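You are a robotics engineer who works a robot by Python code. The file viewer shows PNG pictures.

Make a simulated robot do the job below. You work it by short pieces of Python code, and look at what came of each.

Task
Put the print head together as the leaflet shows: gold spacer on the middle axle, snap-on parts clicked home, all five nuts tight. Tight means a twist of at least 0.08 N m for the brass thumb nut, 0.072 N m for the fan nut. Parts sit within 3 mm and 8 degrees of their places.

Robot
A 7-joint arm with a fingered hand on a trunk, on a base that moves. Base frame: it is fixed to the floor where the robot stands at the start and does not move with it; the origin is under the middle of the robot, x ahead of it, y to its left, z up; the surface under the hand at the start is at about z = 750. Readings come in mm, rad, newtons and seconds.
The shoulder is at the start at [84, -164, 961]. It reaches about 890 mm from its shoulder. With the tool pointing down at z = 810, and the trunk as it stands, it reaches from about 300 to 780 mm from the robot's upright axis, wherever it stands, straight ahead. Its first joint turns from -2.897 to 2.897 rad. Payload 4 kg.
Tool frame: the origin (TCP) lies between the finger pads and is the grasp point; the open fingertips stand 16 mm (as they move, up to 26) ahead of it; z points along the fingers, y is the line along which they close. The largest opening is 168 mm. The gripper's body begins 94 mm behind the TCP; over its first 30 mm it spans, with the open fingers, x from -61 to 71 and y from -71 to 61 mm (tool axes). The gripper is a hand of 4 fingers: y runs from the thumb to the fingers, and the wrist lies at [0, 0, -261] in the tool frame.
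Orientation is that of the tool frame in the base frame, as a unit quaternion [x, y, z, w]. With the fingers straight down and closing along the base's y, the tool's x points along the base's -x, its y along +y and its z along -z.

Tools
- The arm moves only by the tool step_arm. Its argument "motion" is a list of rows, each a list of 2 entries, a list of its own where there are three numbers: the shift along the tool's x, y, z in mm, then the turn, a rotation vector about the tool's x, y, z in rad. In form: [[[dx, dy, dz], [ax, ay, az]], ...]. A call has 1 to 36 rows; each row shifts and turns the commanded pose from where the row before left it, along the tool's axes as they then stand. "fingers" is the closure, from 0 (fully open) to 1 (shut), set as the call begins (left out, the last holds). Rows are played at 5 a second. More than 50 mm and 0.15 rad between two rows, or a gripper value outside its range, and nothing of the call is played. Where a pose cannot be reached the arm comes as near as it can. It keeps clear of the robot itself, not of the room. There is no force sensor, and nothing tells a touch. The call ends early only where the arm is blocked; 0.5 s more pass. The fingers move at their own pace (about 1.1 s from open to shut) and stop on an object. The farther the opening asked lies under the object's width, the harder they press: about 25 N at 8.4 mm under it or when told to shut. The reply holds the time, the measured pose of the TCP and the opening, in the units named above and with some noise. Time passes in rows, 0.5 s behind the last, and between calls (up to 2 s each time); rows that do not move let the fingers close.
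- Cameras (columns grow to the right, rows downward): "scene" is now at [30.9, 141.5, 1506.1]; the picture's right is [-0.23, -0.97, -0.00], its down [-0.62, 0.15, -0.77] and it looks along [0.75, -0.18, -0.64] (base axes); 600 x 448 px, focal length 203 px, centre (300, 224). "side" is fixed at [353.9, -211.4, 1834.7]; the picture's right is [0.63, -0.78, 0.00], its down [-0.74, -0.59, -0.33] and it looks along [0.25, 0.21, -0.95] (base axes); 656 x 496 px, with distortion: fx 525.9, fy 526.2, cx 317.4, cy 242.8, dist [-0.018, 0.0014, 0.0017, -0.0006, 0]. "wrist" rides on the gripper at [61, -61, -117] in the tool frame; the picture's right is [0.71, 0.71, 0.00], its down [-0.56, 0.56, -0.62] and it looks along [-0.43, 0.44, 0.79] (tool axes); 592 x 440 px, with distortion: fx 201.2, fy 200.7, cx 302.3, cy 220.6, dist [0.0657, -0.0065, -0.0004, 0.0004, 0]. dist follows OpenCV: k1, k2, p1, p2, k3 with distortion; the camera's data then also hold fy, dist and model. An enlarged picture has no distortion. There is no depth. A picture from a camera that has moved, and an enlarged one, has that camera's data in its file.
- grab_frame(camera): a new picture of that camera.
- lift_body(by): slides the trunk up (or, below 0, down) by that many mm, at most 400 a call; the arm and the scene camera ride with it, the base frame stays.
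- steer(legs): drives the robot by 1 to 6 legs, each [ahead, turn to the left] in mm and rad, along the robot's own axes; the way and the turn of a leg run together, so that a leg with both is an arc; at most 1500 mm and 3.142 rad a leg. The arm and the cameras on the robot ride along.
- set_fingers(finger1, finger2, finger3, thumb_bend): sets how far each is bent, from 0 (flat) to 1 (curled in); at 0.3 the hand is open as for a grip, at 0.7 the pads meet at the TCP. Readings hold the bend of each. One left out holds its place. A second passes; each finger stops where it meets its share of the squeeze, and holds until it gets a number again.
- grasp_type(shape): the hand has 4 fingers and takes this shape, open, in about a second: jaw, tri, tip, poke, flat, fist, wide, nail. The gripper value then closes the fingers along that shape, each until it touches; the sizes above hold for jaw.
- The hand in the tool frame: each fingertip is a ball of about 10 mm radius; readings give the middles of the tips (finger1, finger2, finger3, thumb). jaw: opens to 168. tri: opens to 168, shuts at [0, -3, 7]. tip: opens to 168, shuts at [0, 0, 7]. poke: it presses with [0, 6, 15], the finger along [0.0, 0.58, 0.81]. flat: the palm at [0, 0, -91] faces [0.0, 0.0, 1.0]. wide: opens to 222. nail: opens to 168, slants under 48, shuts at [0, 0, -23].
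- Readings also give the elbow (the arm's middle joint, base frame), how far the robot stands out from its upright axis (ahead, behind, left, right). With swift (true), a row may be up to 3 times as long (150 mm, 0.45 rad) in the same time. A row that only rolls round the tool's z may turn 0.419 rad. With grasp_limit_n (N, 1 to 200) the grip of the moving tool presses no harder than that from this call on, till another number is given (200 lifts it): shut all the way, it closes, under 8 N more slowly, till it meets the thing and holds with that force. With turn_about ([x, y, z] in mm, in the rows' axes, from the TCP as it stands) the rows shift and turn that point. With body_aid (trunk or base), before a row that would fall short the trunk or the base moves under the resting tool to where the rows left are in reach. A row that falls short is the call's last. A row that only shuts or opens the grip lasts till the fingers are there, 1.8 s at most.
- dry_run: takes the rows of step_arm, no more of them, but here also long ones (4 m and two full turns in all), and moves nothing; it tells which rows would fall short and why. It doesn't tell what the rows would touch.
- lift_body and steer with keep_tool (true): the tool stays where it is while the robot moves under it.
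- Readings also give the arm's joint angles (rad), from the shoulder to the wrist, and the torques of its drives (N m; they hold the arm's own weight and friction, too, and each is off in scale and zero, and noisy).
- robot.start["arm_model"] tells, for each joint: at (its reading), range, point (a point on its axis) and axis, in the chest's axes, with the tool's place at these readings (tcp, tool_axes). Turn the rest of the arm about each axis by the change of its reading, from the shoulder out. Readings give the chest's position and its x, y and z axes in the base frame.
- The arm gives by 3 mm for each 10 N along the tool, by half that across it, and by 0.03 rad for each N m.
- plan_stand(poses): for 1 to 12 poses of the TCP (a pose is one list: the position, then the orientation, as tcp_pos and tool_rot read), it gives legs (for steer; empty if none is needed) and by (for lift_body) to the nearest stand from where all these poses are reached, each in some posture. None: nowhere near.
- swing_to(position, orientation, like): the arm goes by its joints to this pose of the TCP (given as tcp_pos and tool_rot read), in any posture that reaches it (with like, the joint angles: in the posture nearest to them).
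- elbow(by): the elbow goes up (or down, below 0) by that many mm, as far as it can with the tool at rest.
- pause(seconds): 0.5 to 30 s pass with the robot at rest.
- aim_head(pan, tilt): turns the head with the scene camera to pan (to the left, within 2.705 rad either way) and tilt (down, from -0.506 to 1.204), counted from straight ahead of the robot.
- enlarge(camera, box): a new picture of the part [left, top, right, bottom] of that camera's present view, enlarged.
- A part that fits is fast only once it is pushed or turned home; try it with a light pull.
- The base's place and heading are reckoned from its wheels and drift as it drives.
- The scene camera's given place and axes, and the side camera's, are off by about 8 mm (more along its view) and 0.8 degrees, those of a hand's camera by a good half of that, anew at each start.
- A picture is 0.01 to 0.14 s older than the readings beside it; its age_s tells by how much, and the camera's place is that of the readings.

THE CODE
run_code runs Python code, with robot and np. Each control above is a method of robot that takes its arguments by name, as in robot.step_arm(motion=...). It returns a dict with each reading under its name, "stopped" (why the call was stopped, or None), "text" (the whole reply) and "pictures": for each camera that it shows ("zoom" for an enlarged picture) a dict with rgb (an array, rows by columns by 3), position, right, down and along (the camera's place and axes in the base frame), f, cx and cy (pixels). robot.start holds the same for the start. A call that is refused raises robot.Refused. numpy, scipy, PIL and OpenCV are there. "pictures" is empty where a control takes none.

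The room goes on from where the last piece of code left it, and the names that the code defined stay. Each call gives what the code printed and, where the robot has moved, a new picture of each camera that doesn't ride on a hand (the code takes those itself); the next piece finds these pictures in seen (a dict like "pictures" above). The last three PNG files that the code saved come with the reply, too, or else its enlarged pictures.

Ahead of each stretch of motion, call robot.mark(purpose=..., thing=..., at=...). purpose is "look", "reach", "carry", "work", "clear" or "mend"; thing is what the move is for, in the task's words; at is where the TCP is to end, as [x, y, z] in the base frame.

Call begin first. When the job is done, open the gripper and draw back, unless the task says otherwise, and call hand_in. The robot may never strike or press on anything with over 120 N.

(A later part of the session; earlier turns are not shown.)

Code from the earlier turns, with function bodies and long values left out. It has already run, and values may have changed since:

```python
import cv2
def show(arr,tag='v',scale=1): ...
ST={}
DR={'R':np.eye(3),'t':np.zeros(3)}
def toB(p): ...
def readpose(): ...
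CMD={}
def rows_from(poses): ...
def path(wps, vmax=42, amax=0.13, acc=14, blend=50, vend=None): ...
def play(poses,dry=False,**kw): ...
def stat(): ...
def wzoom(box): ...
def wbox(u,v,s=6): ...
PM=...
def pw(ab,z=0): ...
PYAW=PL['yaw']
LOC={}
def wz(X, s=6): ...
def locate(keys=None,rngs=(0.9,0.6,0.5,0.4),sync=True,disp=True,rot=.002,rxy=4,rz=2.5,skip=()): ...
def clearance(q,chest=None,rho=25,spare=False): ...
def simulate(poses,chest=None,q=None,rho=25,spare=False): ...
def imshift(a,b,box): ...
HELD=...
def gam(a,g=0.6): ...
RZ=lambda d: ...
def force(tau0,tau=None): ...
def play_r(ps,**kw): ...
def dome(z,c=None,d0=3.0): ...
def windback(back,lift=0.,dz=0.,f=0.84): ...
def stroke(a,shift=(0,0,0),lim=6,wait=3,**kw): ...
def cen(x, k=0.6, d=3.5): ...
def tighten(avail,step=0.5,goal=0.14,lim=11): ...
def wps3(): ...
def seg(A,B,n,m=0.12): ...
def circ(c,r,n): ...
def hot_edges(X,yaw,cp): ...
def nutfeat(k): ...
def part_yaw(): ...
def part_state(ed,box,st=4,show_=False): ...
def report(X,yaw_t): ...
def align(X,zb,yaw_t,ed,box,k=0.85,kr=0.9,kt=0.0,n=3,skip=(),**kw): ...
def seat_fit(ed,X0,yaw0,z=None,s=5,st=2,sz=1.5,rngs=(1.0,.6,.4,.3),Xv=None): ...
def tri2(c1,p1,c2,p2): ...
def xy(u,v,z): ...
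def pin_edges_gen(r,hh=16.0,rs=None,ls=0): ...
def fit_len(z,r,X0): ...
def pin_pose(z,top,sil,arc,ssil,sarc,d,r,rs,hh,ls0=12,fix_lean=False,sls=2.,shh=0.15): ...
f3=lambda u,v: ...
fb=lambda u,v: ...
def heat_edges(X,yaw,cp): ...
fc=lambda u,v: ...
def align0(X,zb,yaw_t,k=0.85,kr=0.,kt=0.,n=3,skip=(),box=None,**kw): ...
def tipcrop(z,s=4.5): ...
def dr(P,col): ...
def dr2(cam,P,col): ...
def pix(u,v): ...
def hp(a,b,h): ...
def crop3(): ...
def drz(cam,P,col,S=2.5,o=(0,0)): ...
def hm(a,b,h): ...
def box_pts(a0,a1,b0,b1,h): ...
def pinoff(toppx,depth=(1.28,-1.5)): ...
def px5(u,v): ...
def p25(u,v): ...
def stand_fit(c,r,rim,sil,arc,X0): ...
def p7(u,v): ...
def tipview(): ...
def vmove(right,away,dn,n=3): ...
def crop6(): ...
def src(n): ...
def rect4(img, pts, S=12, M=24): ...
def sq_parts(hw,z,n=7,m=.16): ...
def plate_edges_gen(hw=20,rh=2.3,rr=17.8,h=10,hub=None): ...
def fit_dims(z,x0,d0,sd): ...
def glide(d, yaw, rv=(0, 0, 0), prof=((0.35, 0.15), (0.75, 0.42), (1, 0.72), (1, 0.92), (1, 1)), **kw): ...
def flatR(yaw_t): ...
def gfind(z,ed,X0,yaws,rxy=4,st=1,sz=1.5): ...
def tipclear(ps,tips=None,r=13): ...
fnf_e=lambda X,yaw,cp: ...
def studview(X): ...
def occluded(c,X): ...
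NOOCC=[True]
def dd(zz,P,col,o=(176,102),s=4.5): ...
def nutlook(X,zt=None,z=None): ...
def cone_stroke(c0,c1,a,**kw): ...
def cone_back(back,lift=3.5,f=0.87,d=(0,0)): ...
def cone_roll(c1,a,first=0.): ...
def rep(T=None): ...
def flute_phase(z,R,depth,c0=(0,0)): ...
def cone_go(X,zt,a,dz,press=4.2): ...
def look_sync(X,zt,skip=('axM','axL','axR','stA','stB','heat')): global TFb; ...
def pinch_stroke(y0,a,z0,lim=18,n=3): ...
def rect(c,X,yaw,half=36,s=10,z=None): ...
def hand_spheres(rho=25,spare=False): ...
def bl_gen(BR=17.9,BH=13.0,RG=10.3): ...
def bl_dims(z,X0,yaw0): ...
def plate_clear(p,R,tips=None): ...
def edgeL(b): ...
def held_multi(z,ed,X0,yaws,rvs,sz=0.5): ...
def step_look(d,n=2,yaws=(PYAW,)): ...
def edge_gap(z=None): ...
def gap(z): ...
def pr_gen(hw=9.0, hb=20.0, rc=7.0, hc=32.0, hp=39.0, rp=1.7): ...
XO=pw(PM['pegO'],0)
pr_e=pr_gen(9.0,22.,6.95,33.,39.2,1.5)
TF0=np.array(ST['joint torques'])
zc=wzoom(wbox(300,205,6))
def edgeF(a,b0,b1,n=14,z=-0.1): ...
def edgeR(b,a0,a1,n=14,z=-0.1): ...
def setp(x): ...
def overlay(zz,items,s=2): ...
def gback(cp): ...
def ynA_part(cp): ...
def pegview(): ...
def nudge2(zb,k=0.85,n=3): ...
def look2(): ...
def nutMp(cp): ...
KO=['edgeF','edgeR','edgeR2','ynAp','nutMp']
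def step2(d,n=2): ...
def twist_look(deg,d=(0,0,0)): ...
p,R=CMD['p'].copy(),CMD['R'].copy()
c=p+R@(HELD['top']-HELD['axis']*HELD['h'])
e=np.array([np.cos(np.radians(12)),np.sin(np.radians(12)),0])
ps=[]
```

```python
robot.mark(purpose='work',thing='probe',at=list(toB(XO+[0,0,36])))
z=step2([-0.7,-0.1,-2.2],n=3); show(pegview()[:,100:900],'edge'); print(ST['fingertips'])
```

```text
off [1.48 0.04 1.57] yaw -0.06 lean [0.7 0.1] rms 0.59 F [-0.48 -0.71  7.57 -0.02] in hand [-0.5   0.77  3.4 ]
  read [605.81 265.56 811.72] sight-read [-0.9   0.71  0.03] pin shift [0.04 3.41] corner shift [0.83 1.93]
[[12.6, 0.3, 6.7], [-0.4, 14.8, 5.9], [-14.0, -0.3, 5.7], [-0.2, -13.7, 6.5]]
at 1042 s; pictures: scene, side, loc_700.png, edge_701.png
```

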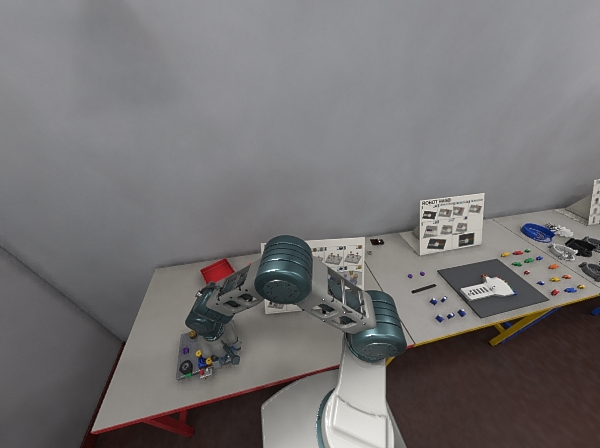

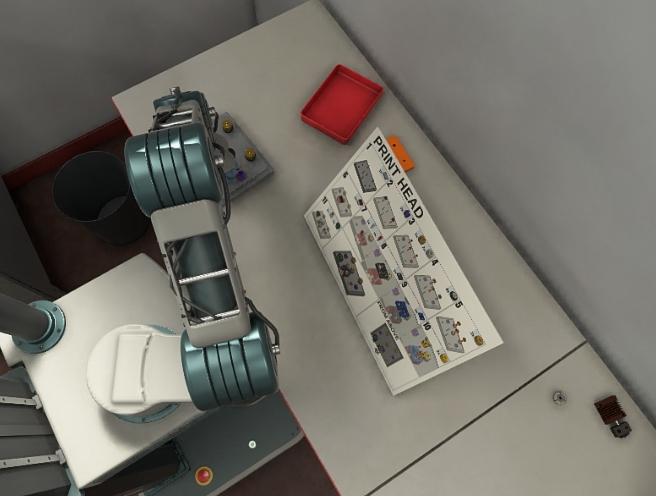

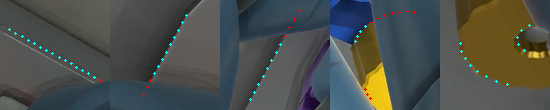

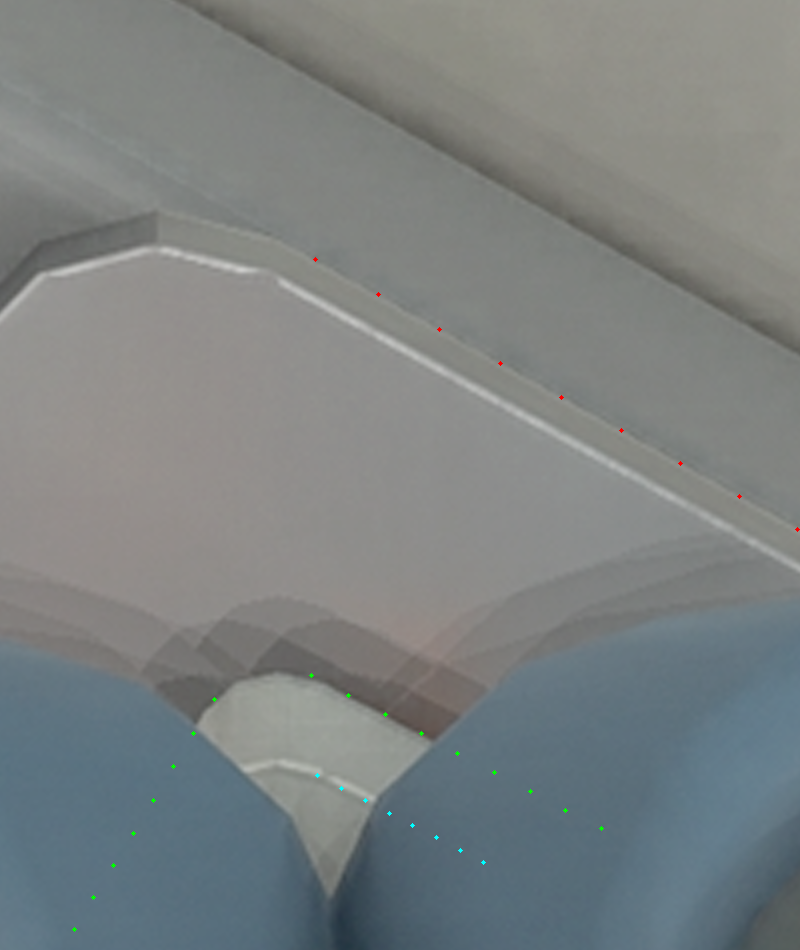

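```python
def gapview(): 
    z=wzoom(wbox(305,172,6)); return cv2.resize(gam(z['rgb'])[100:290,180:330],None,fx=4,fy=4,interpolation=cv2.INTER_CUBIC)
LOC['bias']=np.array([-0.4,0.2,1.0]); gv=[gapview()]
def press(dz,d=(0,0)):
    p,R=CMD['p'].copy(),CMD['R'].copy(); play([(p+np.r_[d[0],d[1],-dz/2],R),(p+np.r_[d[0],d[1],-dz],R)]); z=wzoom(wbox(300,205,6))
    print('F',force(TF0).round(2),'read',readpose()[0],'pin',imshift(zc,z,(290,262,318,292))[0],'corner',imshift(zc,z,(278,50,308,84))[0],ST['fingertips']); gv.append(gapview())
press(2.2); show(np.hstack(gv),'press')
```

```text
F [-0.13 -0.36  9.9  -0.02] read [604.1  266.76 812.12] pin [-0.68  3.36] corner [-0.06  3.24] [[12.6, 0.3, 6.7], [-0.4, 14.8, 5.9], [-14.0, -0.3, 5.7], [-0.2, -13.7, 6.5]]
at 1043 s; pictures: scene, side, press_702.png
```

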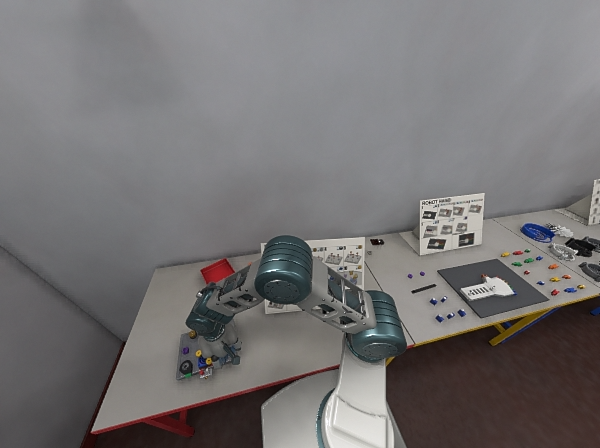

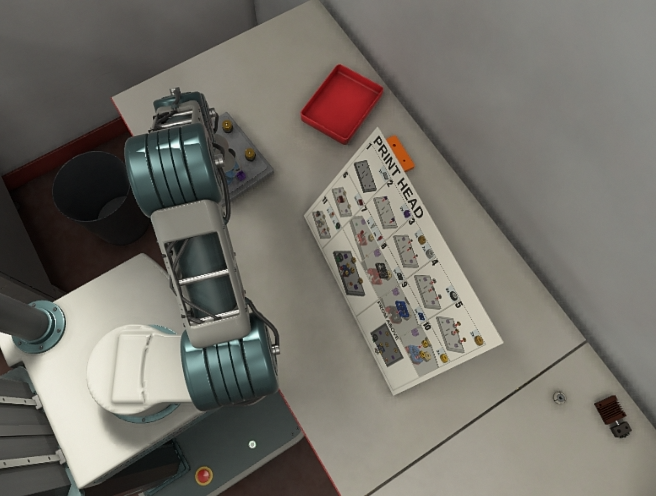

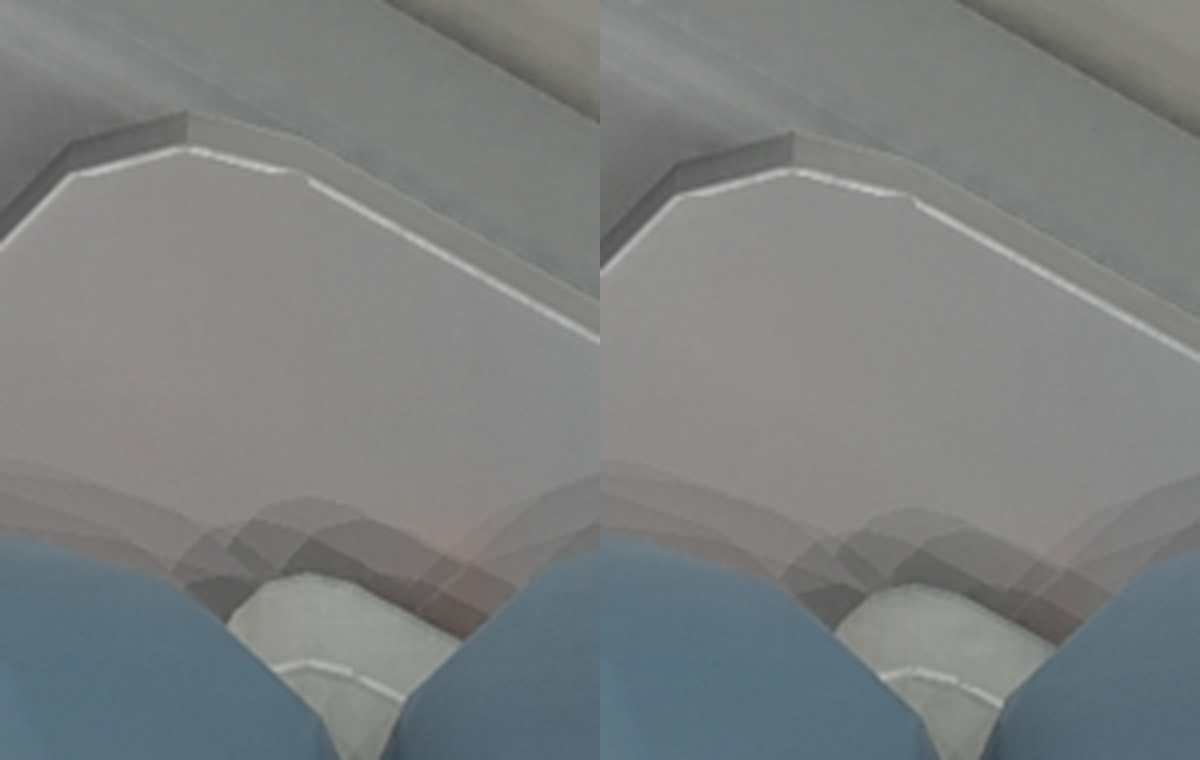

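```python
import inspect
print(stat() if callable(stat) else stat)
print(force(TF0))
print(len(gv), gv[-1].shape)
show(np.hstack(gv[-2:]),'press')
```

```text
t 1042.8 read-cmd [0.71 0.86 5.85] [-0.02  0.03  0.43] cmd [603.4  265.9  806.27] 60.9 w 9.3 tips [-0.4, 14.8, 5.9] [-0.2, -13.7, 6.5] 
 q [0.552, -1.81, 0.738, 1.733, 0.01, 0.641, -0.152] tau [-0.39, -0.16, -9.77, -2.36, -0.03, -0.08, 0.02] chest z 1104.6
None
[-0.13 -0.36  9.9  -0.02]
2 (760, 600, 3)
at 1043 s; pictures: press_703.png
```

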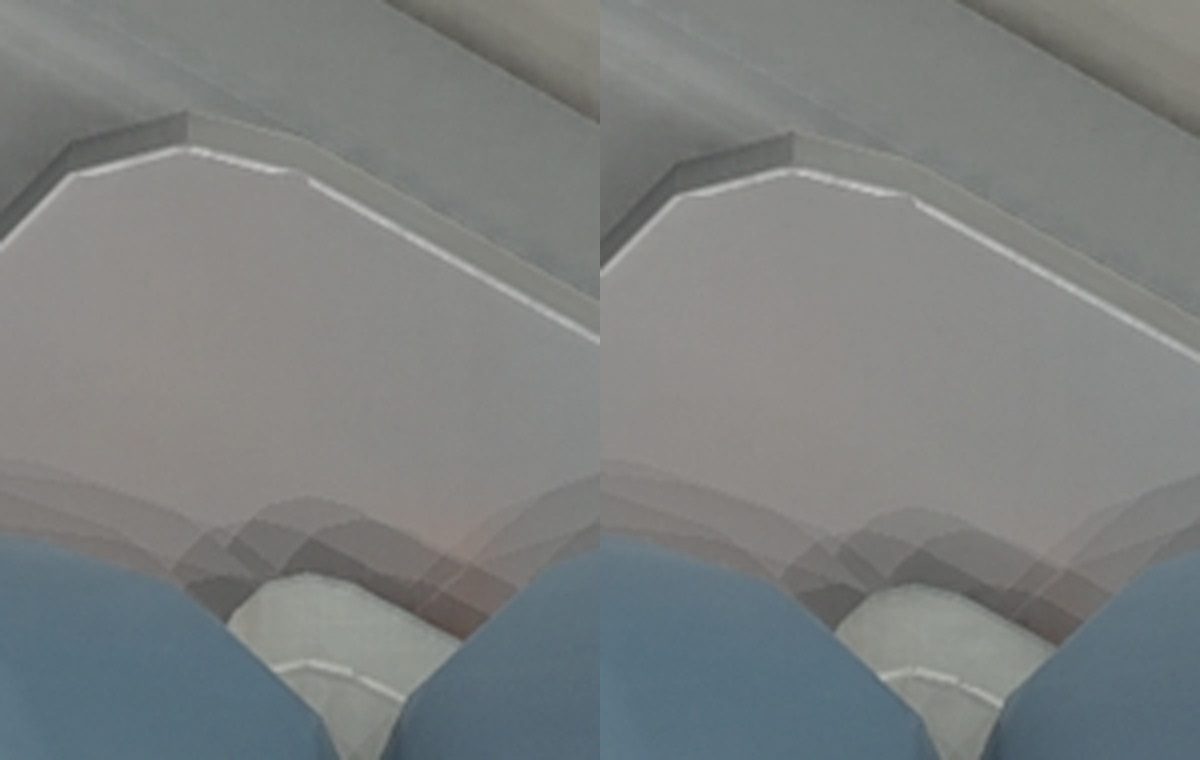

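```python
robot.mark(purpose='work',thing='probe',at=[float(v) for v in toB(np.r_[XO[:2],810.0])])
press(2.2)
show(np.hstack(gv[-2:]),'press')
```

```text
F [ 0.81 -0.99  9.63 -0.02] read [603.71 266.86 810.02] pin [0.92 4.77] corner [-2.27  3.21] [[12.6, -0.6, 6.1], [-0.4, 14.8, 5.9], [-14.0, -0.3, 5.7], [-0.2, -13.7, 6.5]]
at 1044 s; pictures: scene, side, press_704.png
```

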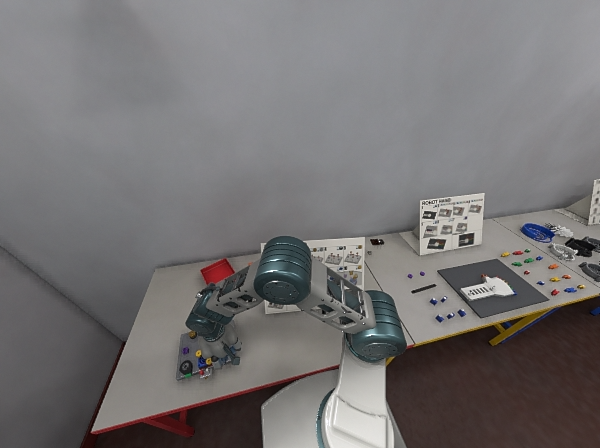

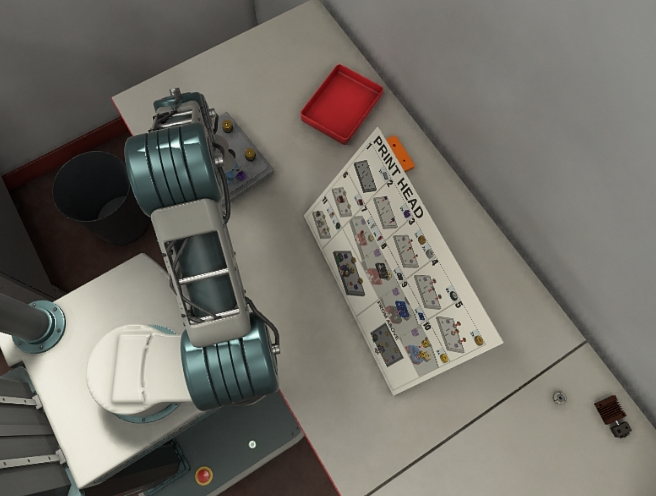

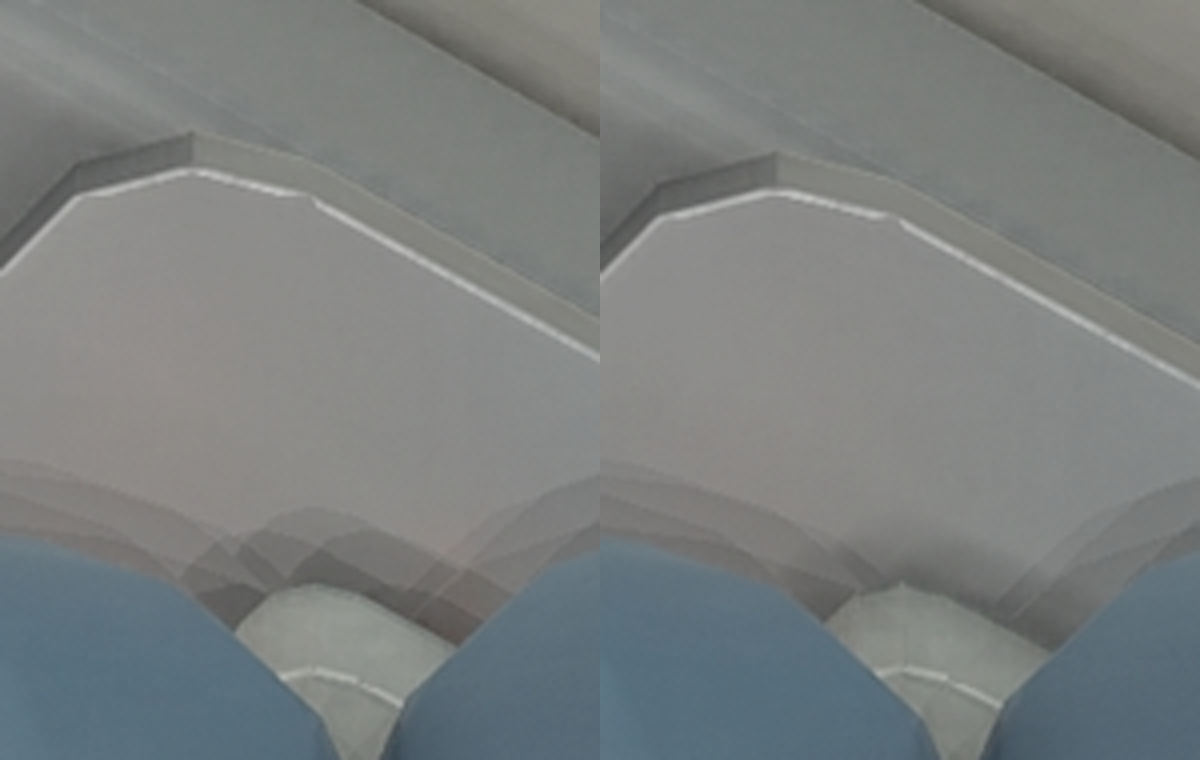

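```python
press(1.6)
show(np.hstack(gv[-2:]),'press')
```

```text
F [-0.23 -1.23 12.08  0.  ] read [604.11 266.76 809.72] pin [0.71 6.38] corner [-0.74  1.86] [[12.6, -0.6, 6.1], [-0.4, 14.8, 5.9], [-14.0, -0.3, 5.7], [-0.2, -13.7, 6.5]]
at 1045 s; pictures: scene, side, press_705.png
```

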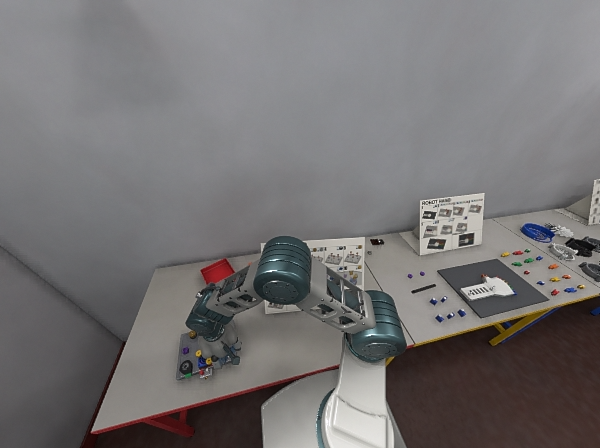

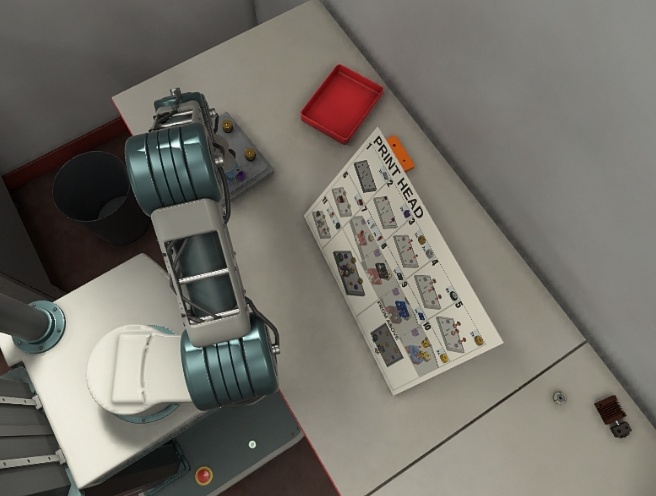

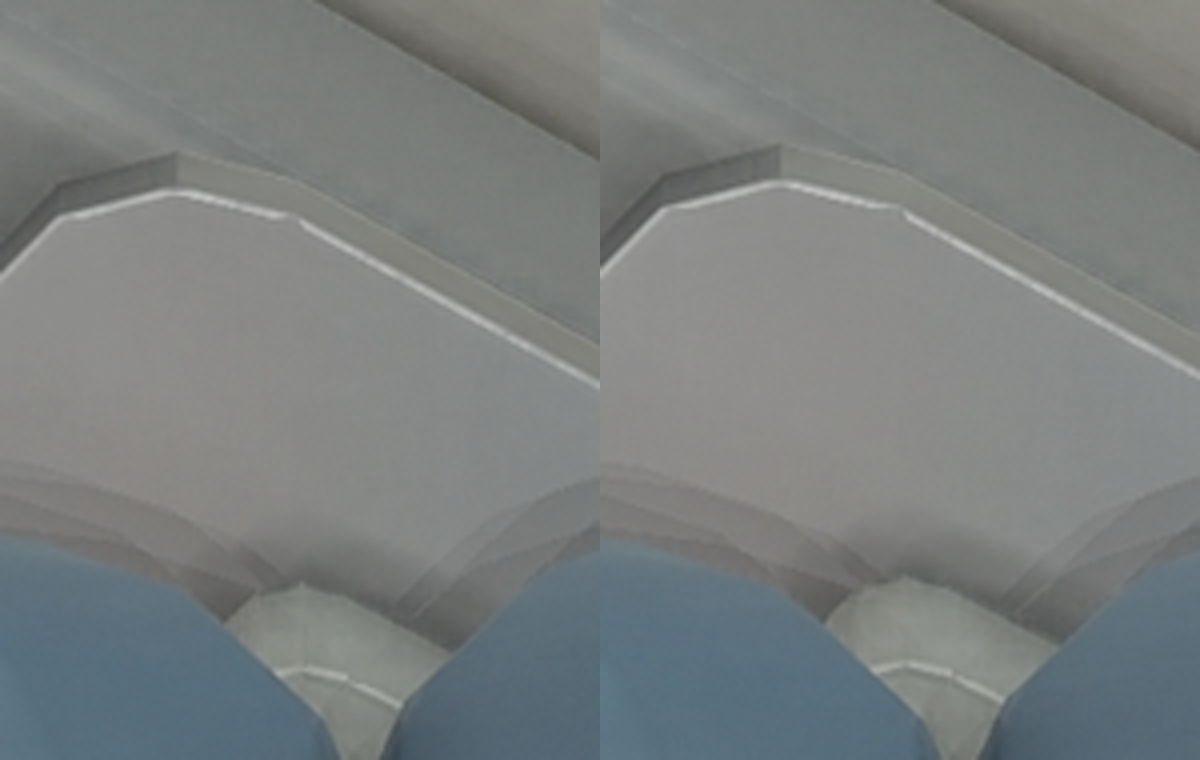

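```python
press(-5.6)
stat()
show(np.hstack(gv[-2:]),'press')
```

```text
F [ 1.06  1.2  -0.74 -0.03] read [604.61 265.56 809.82] pin [0.81 1.81] corner [1.43 1.67] [[12.6, -0.6, 6.1], [-0.4, 14.8, 5.9], [-14.0, -0.3, 5.7], [-0.2, -13.7, 6.5]]
t 1045.8 read-cmd [ 1.21 -0.34  1.75] [-0.1   0.17  0.43] cmd [603.4  265.9  808.07] 60.9 w 9.1 tips [-0.4, 14.8, 5.9] [-0.2, -13.7, 6.5] 
 q [0.548, -1.806, 0.74, 1.735, 0.009, 0.639, -0.154] tau [0.09, -0.1, -13.51, -3.79, -0.03, 0.38, 0.01] chest z 1105.7
at 1046 s; pictures: scene, side, press_706.png
```

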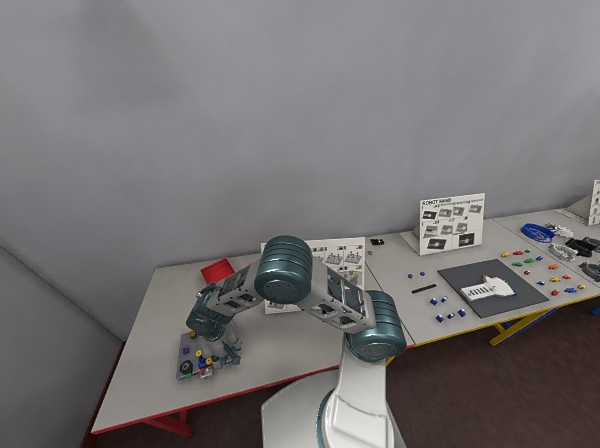

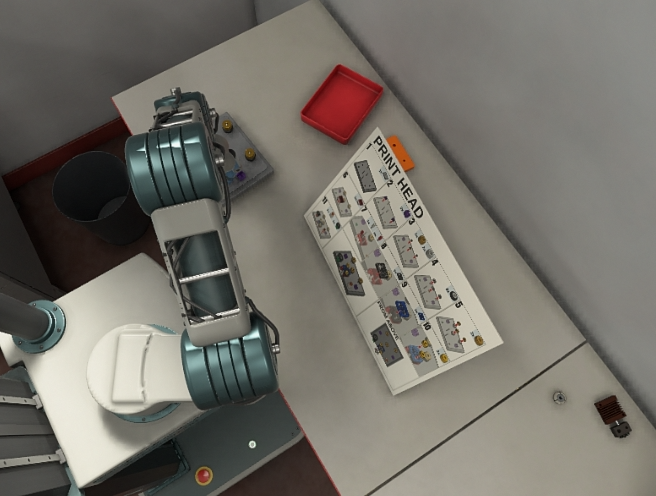

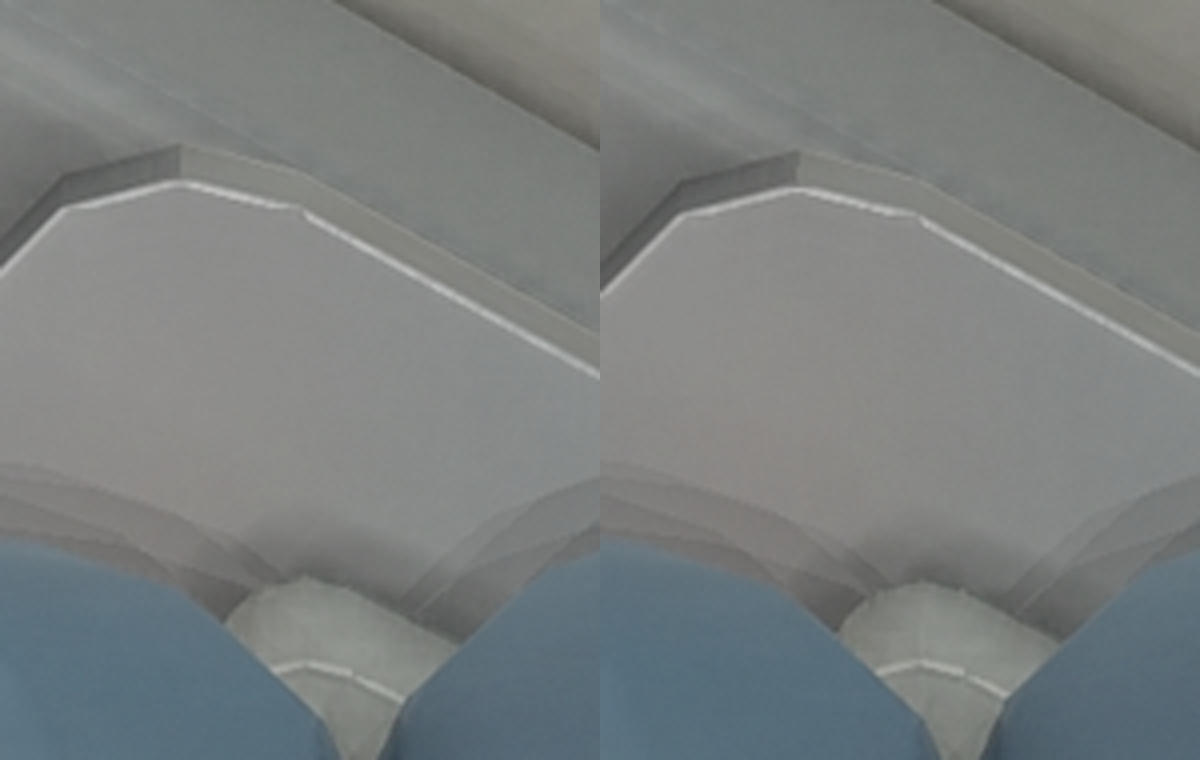

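```python
press(-1.6)
stat()
show(np.hstack(gv[-2:]),'press')
```

```text
F [ 0.38  0.69 -4.43 -0.02] read [604.71 265.56 810.12] pin [0.18 0.46] corner [2.95 4.4 ] [[12.6, -0.6, 6.1], [-0.4, 14.8, 5.9], [-14.0, -0.3, 5.7], [-0.2, -13.7, 6.5]]
t 1046.7 read-cmd [ 1.31 -0.34  0.45] [-0.08  0.27  0.54] cmd [603.4  265.9  809.67] 60.9 w 9.1 tips [-0.4, 14.8, 5.9] [-0.2, -13.7, 6.5] 
 q [0.546, -1.805, 0.74, 1.735, 0.009, 0.641, -0.154] tau [-0.19, -0.1, -15.27, -4.98, 0.08, 0.15, 0.02] chest z 1105.8
at 1047 s; pictures: scene, side, press_707.png
```

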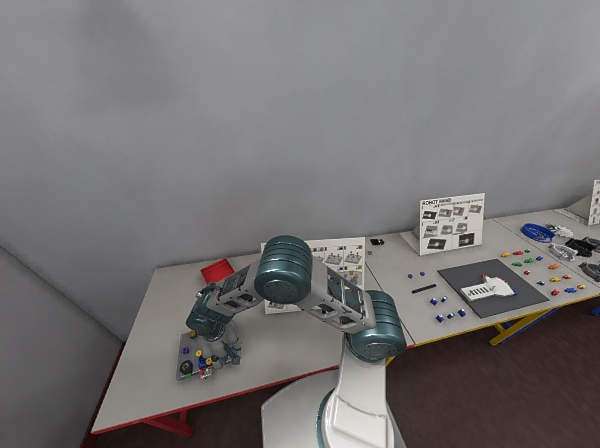

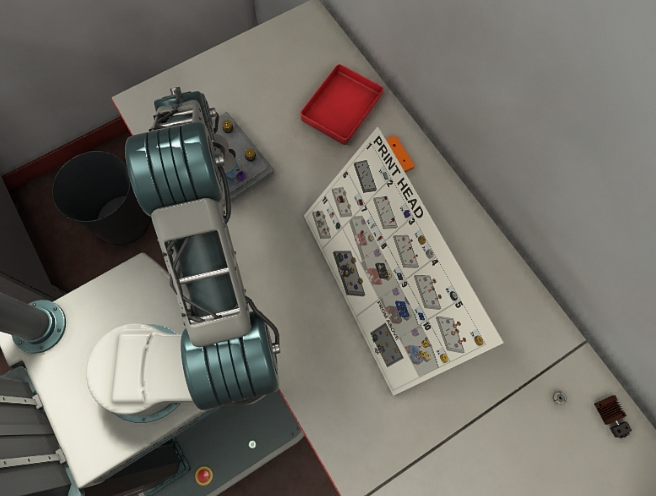

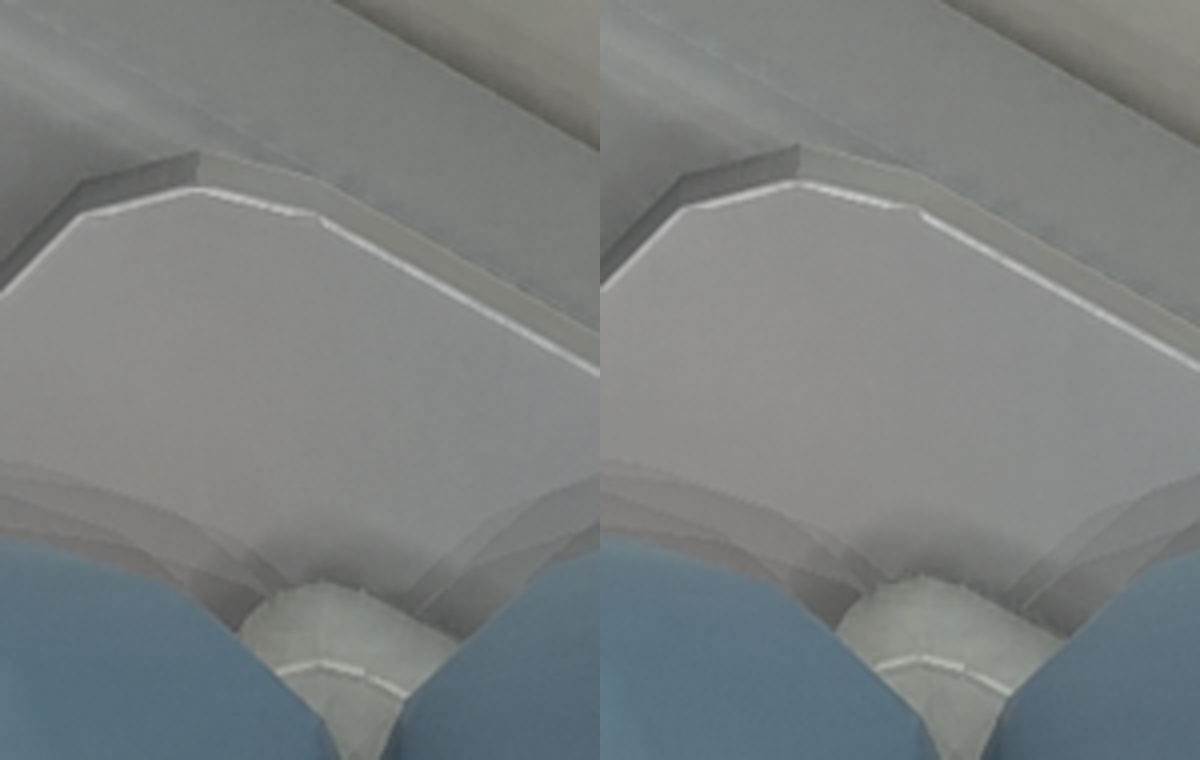

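```python
press(-0.7)
stat()
show(np.hstack(gv[-2:]),'press')
```

```text
F [ 0.08  0.36 -4.38 -0.02] read [604.81 265.66 810.22] pin [ 0.   -0.26] corner [ 0.19 -0.1 ] [[13.8, 0.3, 6.4], [-0.4, 14.8, 5.9], [-14.0, -0.3, 5.7], [-0.2, -13.7, 6.5]]
t 1047.7 read-cmd [ 1.41 -0.24 -0.15] [-0.08  0.27  0.54] cmd [603.4  265.9  810.37] 60.9 w 8.8 tips [-0.4, 14.8, 5.9] [-0.2, -13.7, 6.5] 
 q [0.548, -1.805, 0.74, 1.735, 0.009, 0.641, -0.154] tau [-0.18, -0.03, -15.41, -5.16, 0.08, 0.02, 0.02] chest z 1105.9
at 1048 s; pictures: scene, side, press_708.png
```

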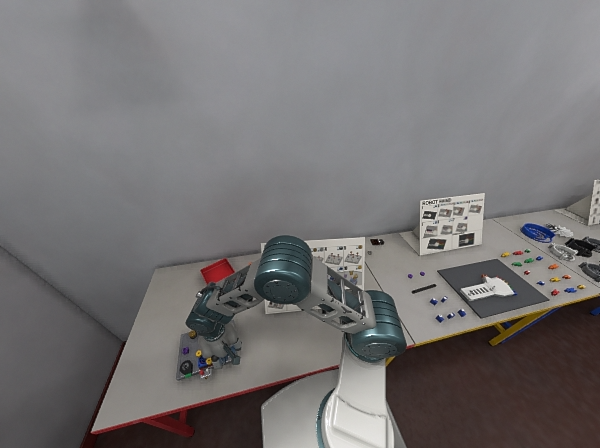

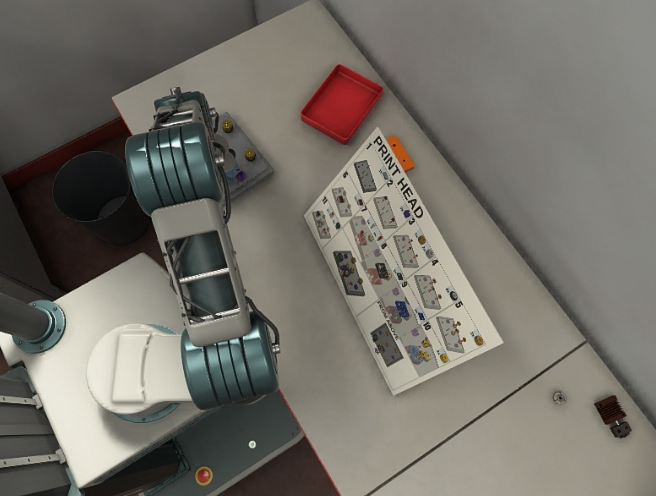

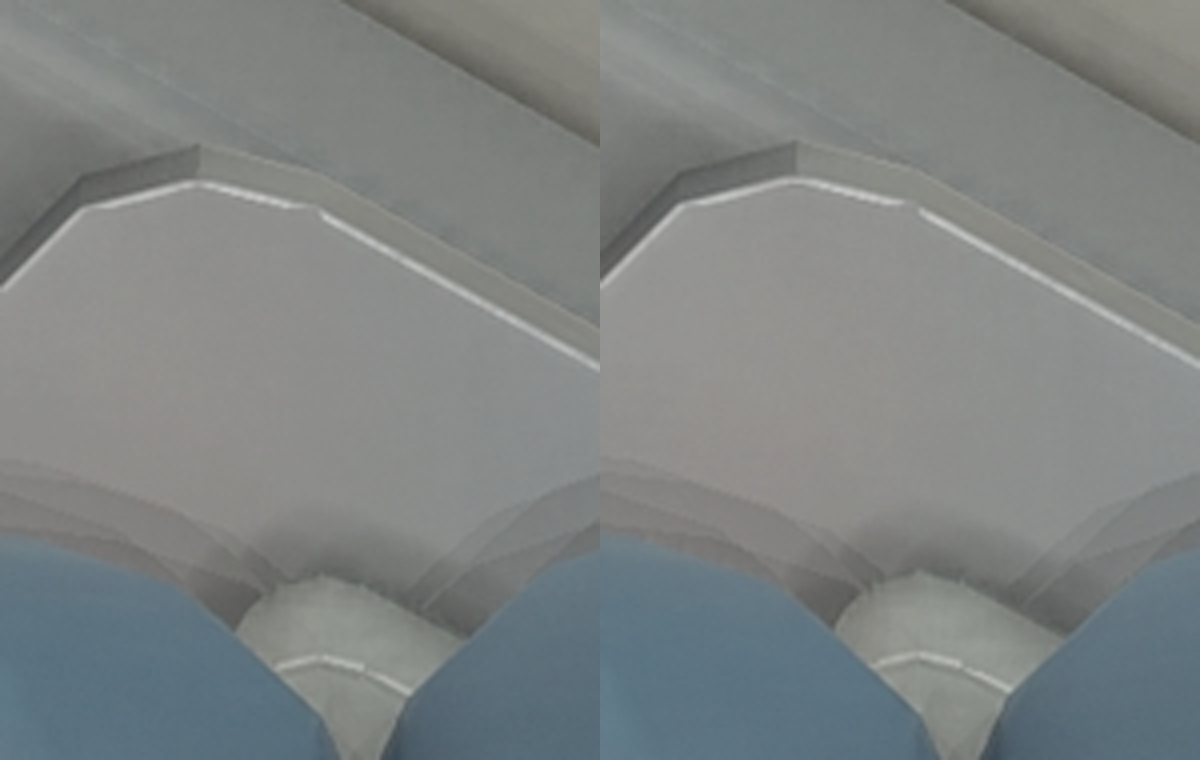

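```python
p,R=CMD['p'].copy(),CMD['R'].copy()
up=np.r_[p[:2],878.]
robot.mark(purpose='clear',thing='probe',at=[float(v) for v in toB(up)])
play([(p,R)]*2+path([(up,None)],vmax=26,acc=7),fingers=0.85,grasp_limit_n=9)
stat()
w=robot.grab_frame(camera='wrist')['pictures']['wrist']
show(cv2.resize(gam(w['rgb']),None,fx=2,fy=2,interpolation=cv2.INTER_CUBIC),'wrist')
```

```text
t 1050.4 read-cmd [2.9  0.3  0.42] [ 0.03 -0.12  0.53] cmd [603.4 265.9 878. ] 60.9 w 25.4 tips [-0.1, 21.2, 7.0] [0.2, -22.5, 6.7] 
 q [0.515, -1.77, 0.583, 1.717, 0.002, 0.841, -0.15] tau [-0.68, 0.24, -12.91, -5.16, 0.03, 0.12, 0.02] chest z 1105.9
at 1050 s; pictures: scene, side, wrist_709.png
```

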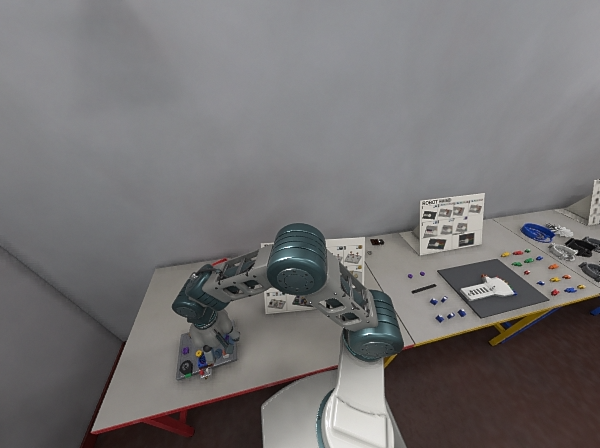

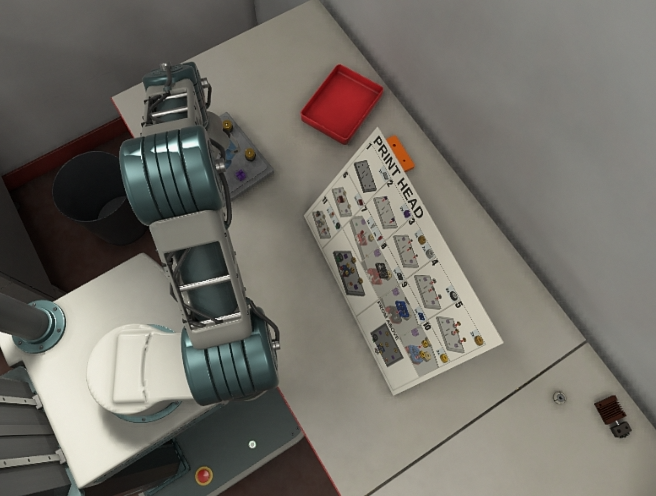

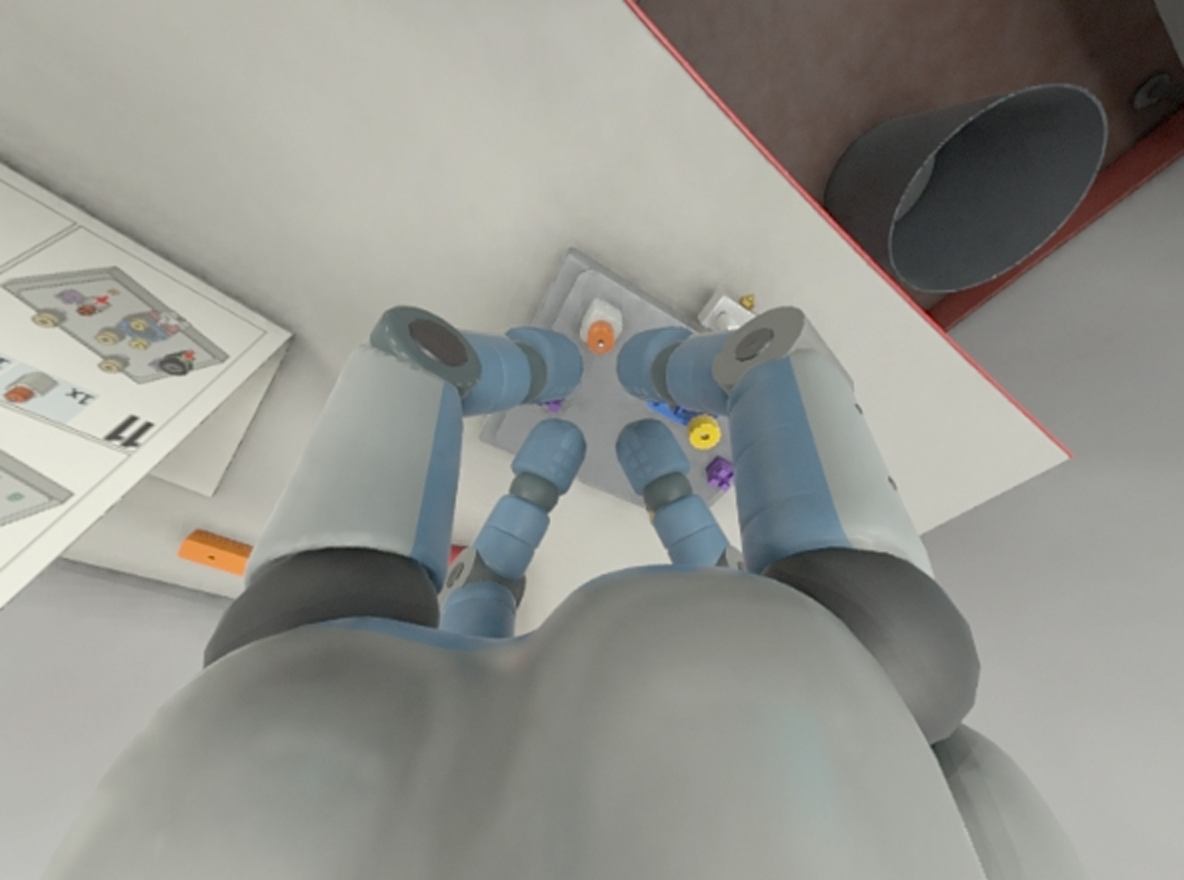

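```python
HELD_old=dict(HELD)
NOOCC[0]=True
try:
    locate(keys=KO,sync=False,rxy=2.0,rz=2.0)
except Exception as e:
    print('loc',e)
z=wz(pw(PM['pegO'],20),6)
x,im=seat_fit(pr_e,pw(PM['pegO'],33),PYAW,z=z)
show(np.hstack([cv2.resize(gam(z['rgb']),(673,500)),im]),'probe')
print(KO)
```

```text
sight [604.19 267.07 877.72] yaw 61.04 tilt [0.17 0.05] | -cmd [ 0.8   1.17 -0.28] 0.09 | -read [-2.1   0.88 -0.7 ] 
   fix [-1.97  0.44  0.16  0.02  0.01 -0.29] sd [0.45 0.54 0.34] {'edgeF': 16, 'edgeR': 12, 'ynAp': 11} rms 0.28
seat offset [ 0.16 -0.25 -0.3  -0.25  0.91 -0.49] n 77 rms 0.77
['edgeF', 'edgeR', 'edgeR2', 'ynAp', 'nutMp']
at 1050 s; pictures: loc_710.png, probe_711.png
```

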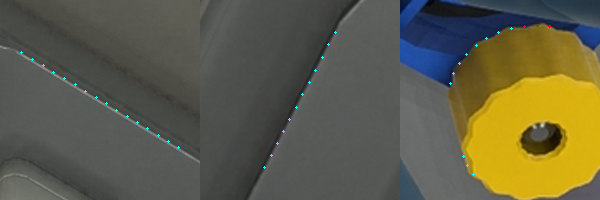

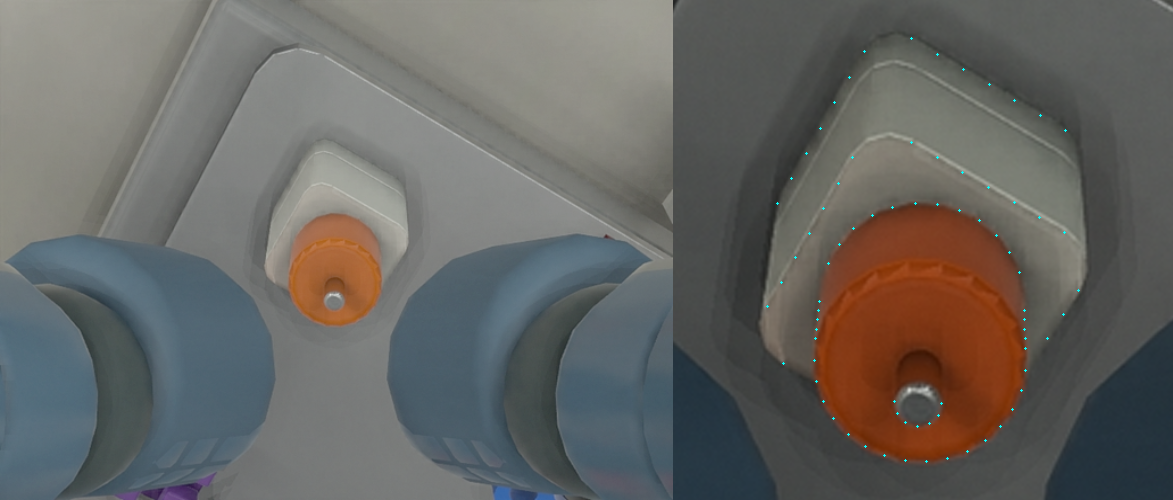

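```python
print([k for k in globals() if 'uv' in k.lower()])
p=CMD['p'].copy()
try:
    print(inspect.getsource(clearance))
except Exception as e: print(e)
print('chest',ST['chest position'],ST['robot x, y, heading'],DR)
for tgt in ([604,267,915],[520,200,940],[500,170,940],[480,200,950]):
    ps=path([(np.r_[p[:2],915.],None),(np.array(tgt,float),None)]) if tgt[2]>915 else path([(np.array(tgt,float),None)])
    print(tgt,len(ps)); simulate(ps,rho=94)
    print(robot.dry_run(motion=rows_from(ps))['text'][:300])
```

```text
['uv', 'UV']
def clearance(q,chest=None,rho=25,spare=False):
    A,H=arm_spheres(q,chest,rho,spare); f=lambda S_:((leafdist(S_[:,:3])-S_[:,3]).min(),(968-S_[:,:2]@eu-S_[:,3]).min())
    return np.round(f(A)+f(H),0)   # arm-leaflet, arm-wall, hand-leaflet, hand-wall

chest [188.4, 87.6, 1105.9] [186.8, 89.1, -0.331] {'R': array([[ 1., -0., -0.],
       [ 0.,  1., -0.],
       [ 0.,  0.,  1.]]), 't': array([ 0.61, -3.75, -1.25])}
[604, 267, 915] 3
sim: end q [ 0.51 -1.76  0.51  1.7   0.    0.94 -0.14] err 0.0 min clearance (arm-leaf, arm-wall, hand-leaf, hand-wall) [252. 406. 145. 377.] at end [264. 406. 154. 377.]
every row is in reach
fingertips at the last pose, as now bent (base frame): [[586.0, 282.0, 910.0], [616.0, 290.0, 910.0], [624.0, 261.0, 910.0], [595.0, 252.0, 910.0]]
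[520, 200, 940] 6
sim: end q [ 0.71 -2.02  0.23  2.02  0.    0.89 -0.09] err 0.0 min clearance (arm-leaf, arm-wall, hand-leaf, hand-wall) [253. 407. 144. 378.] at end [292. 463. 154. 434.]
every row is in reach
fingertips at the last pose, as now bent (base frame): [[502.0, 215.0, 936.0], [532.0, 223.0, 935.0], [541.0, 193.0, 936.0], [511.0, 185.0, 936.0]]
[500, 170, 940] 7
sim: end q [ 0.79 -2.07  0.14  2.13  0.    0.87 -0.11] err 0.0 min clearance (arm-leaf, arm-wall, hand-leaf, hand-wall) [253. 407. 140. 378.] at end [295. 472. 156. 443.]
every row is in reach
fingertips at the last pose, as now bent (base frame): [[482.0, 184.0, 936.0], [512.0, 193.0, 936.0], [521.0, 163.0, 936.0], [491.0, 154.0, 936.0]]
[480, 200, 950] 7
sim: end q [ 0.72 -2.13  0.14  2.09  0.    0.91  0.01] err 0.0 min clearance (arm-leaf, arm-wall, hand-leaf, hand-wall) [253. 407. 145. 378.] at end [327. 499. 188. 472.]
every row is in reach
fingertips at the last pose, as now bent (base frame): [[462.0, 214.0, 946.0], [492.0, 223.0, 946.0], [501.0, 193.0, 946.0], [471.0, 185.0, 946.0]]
at 1050 s; pictures: scene, side
```

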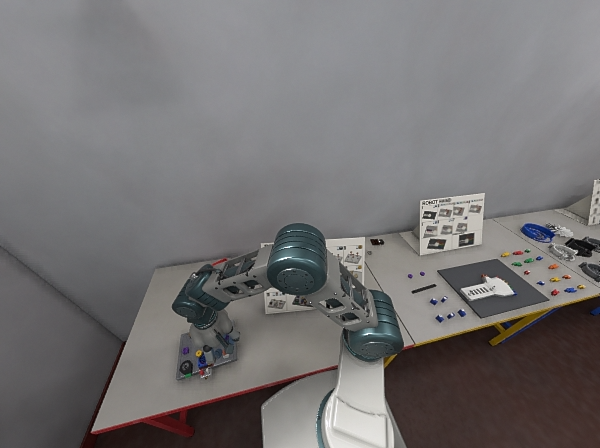

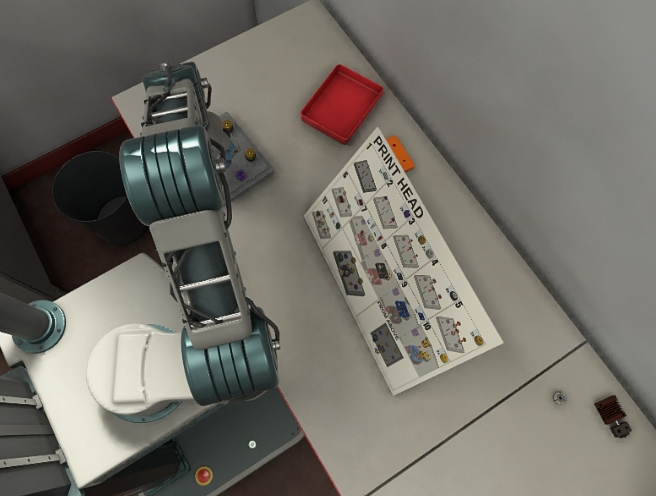

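```python
p=CMD['p'].copy(); up=np.r_[p[:2],930.]
robot.mark(purpose='clear',thing='print head',at=[float(v) for v in toB(up)])
play(path([(up,None)],vmax=14,acc=8),fingers=0.0,grasp_limit_n=200)
stat()
w=robot.grab_frame(camera='wrist')['pictures']['wrist']
show(cv2.resize(gam(w['rgb']),None,fx=2,fy=2,interpolation=cv2.INTER_CUBIC),'wrist')
z=wz(pw((-15,0),10),3.2)
show(cv2.resize(gam(z['rgb']),None,fx=2,fy=2,interpolation=cv2.INTER_CUBIC),'all')
```

```text
t 1051.8 read-cmd [1.58 2.04 2.82] [ 0.03 -0.12  0.53] cmd [603.4 265.9 930. ] 60.9 w 167.4 tips [0.6, 93.1, 6.1] [-0.2, -93.2, 7.3] 
 q [0.49, -1.747, 0.466, 1.693, 0.002, 0.984, -0.148] tau [-0.78, 0.22, -12.27, -5.6, 0.01, 0.13, 0.05] chest z 1105.9
at 1052 s; pictures: scene, side, wrist_712.png, all_713.png
```

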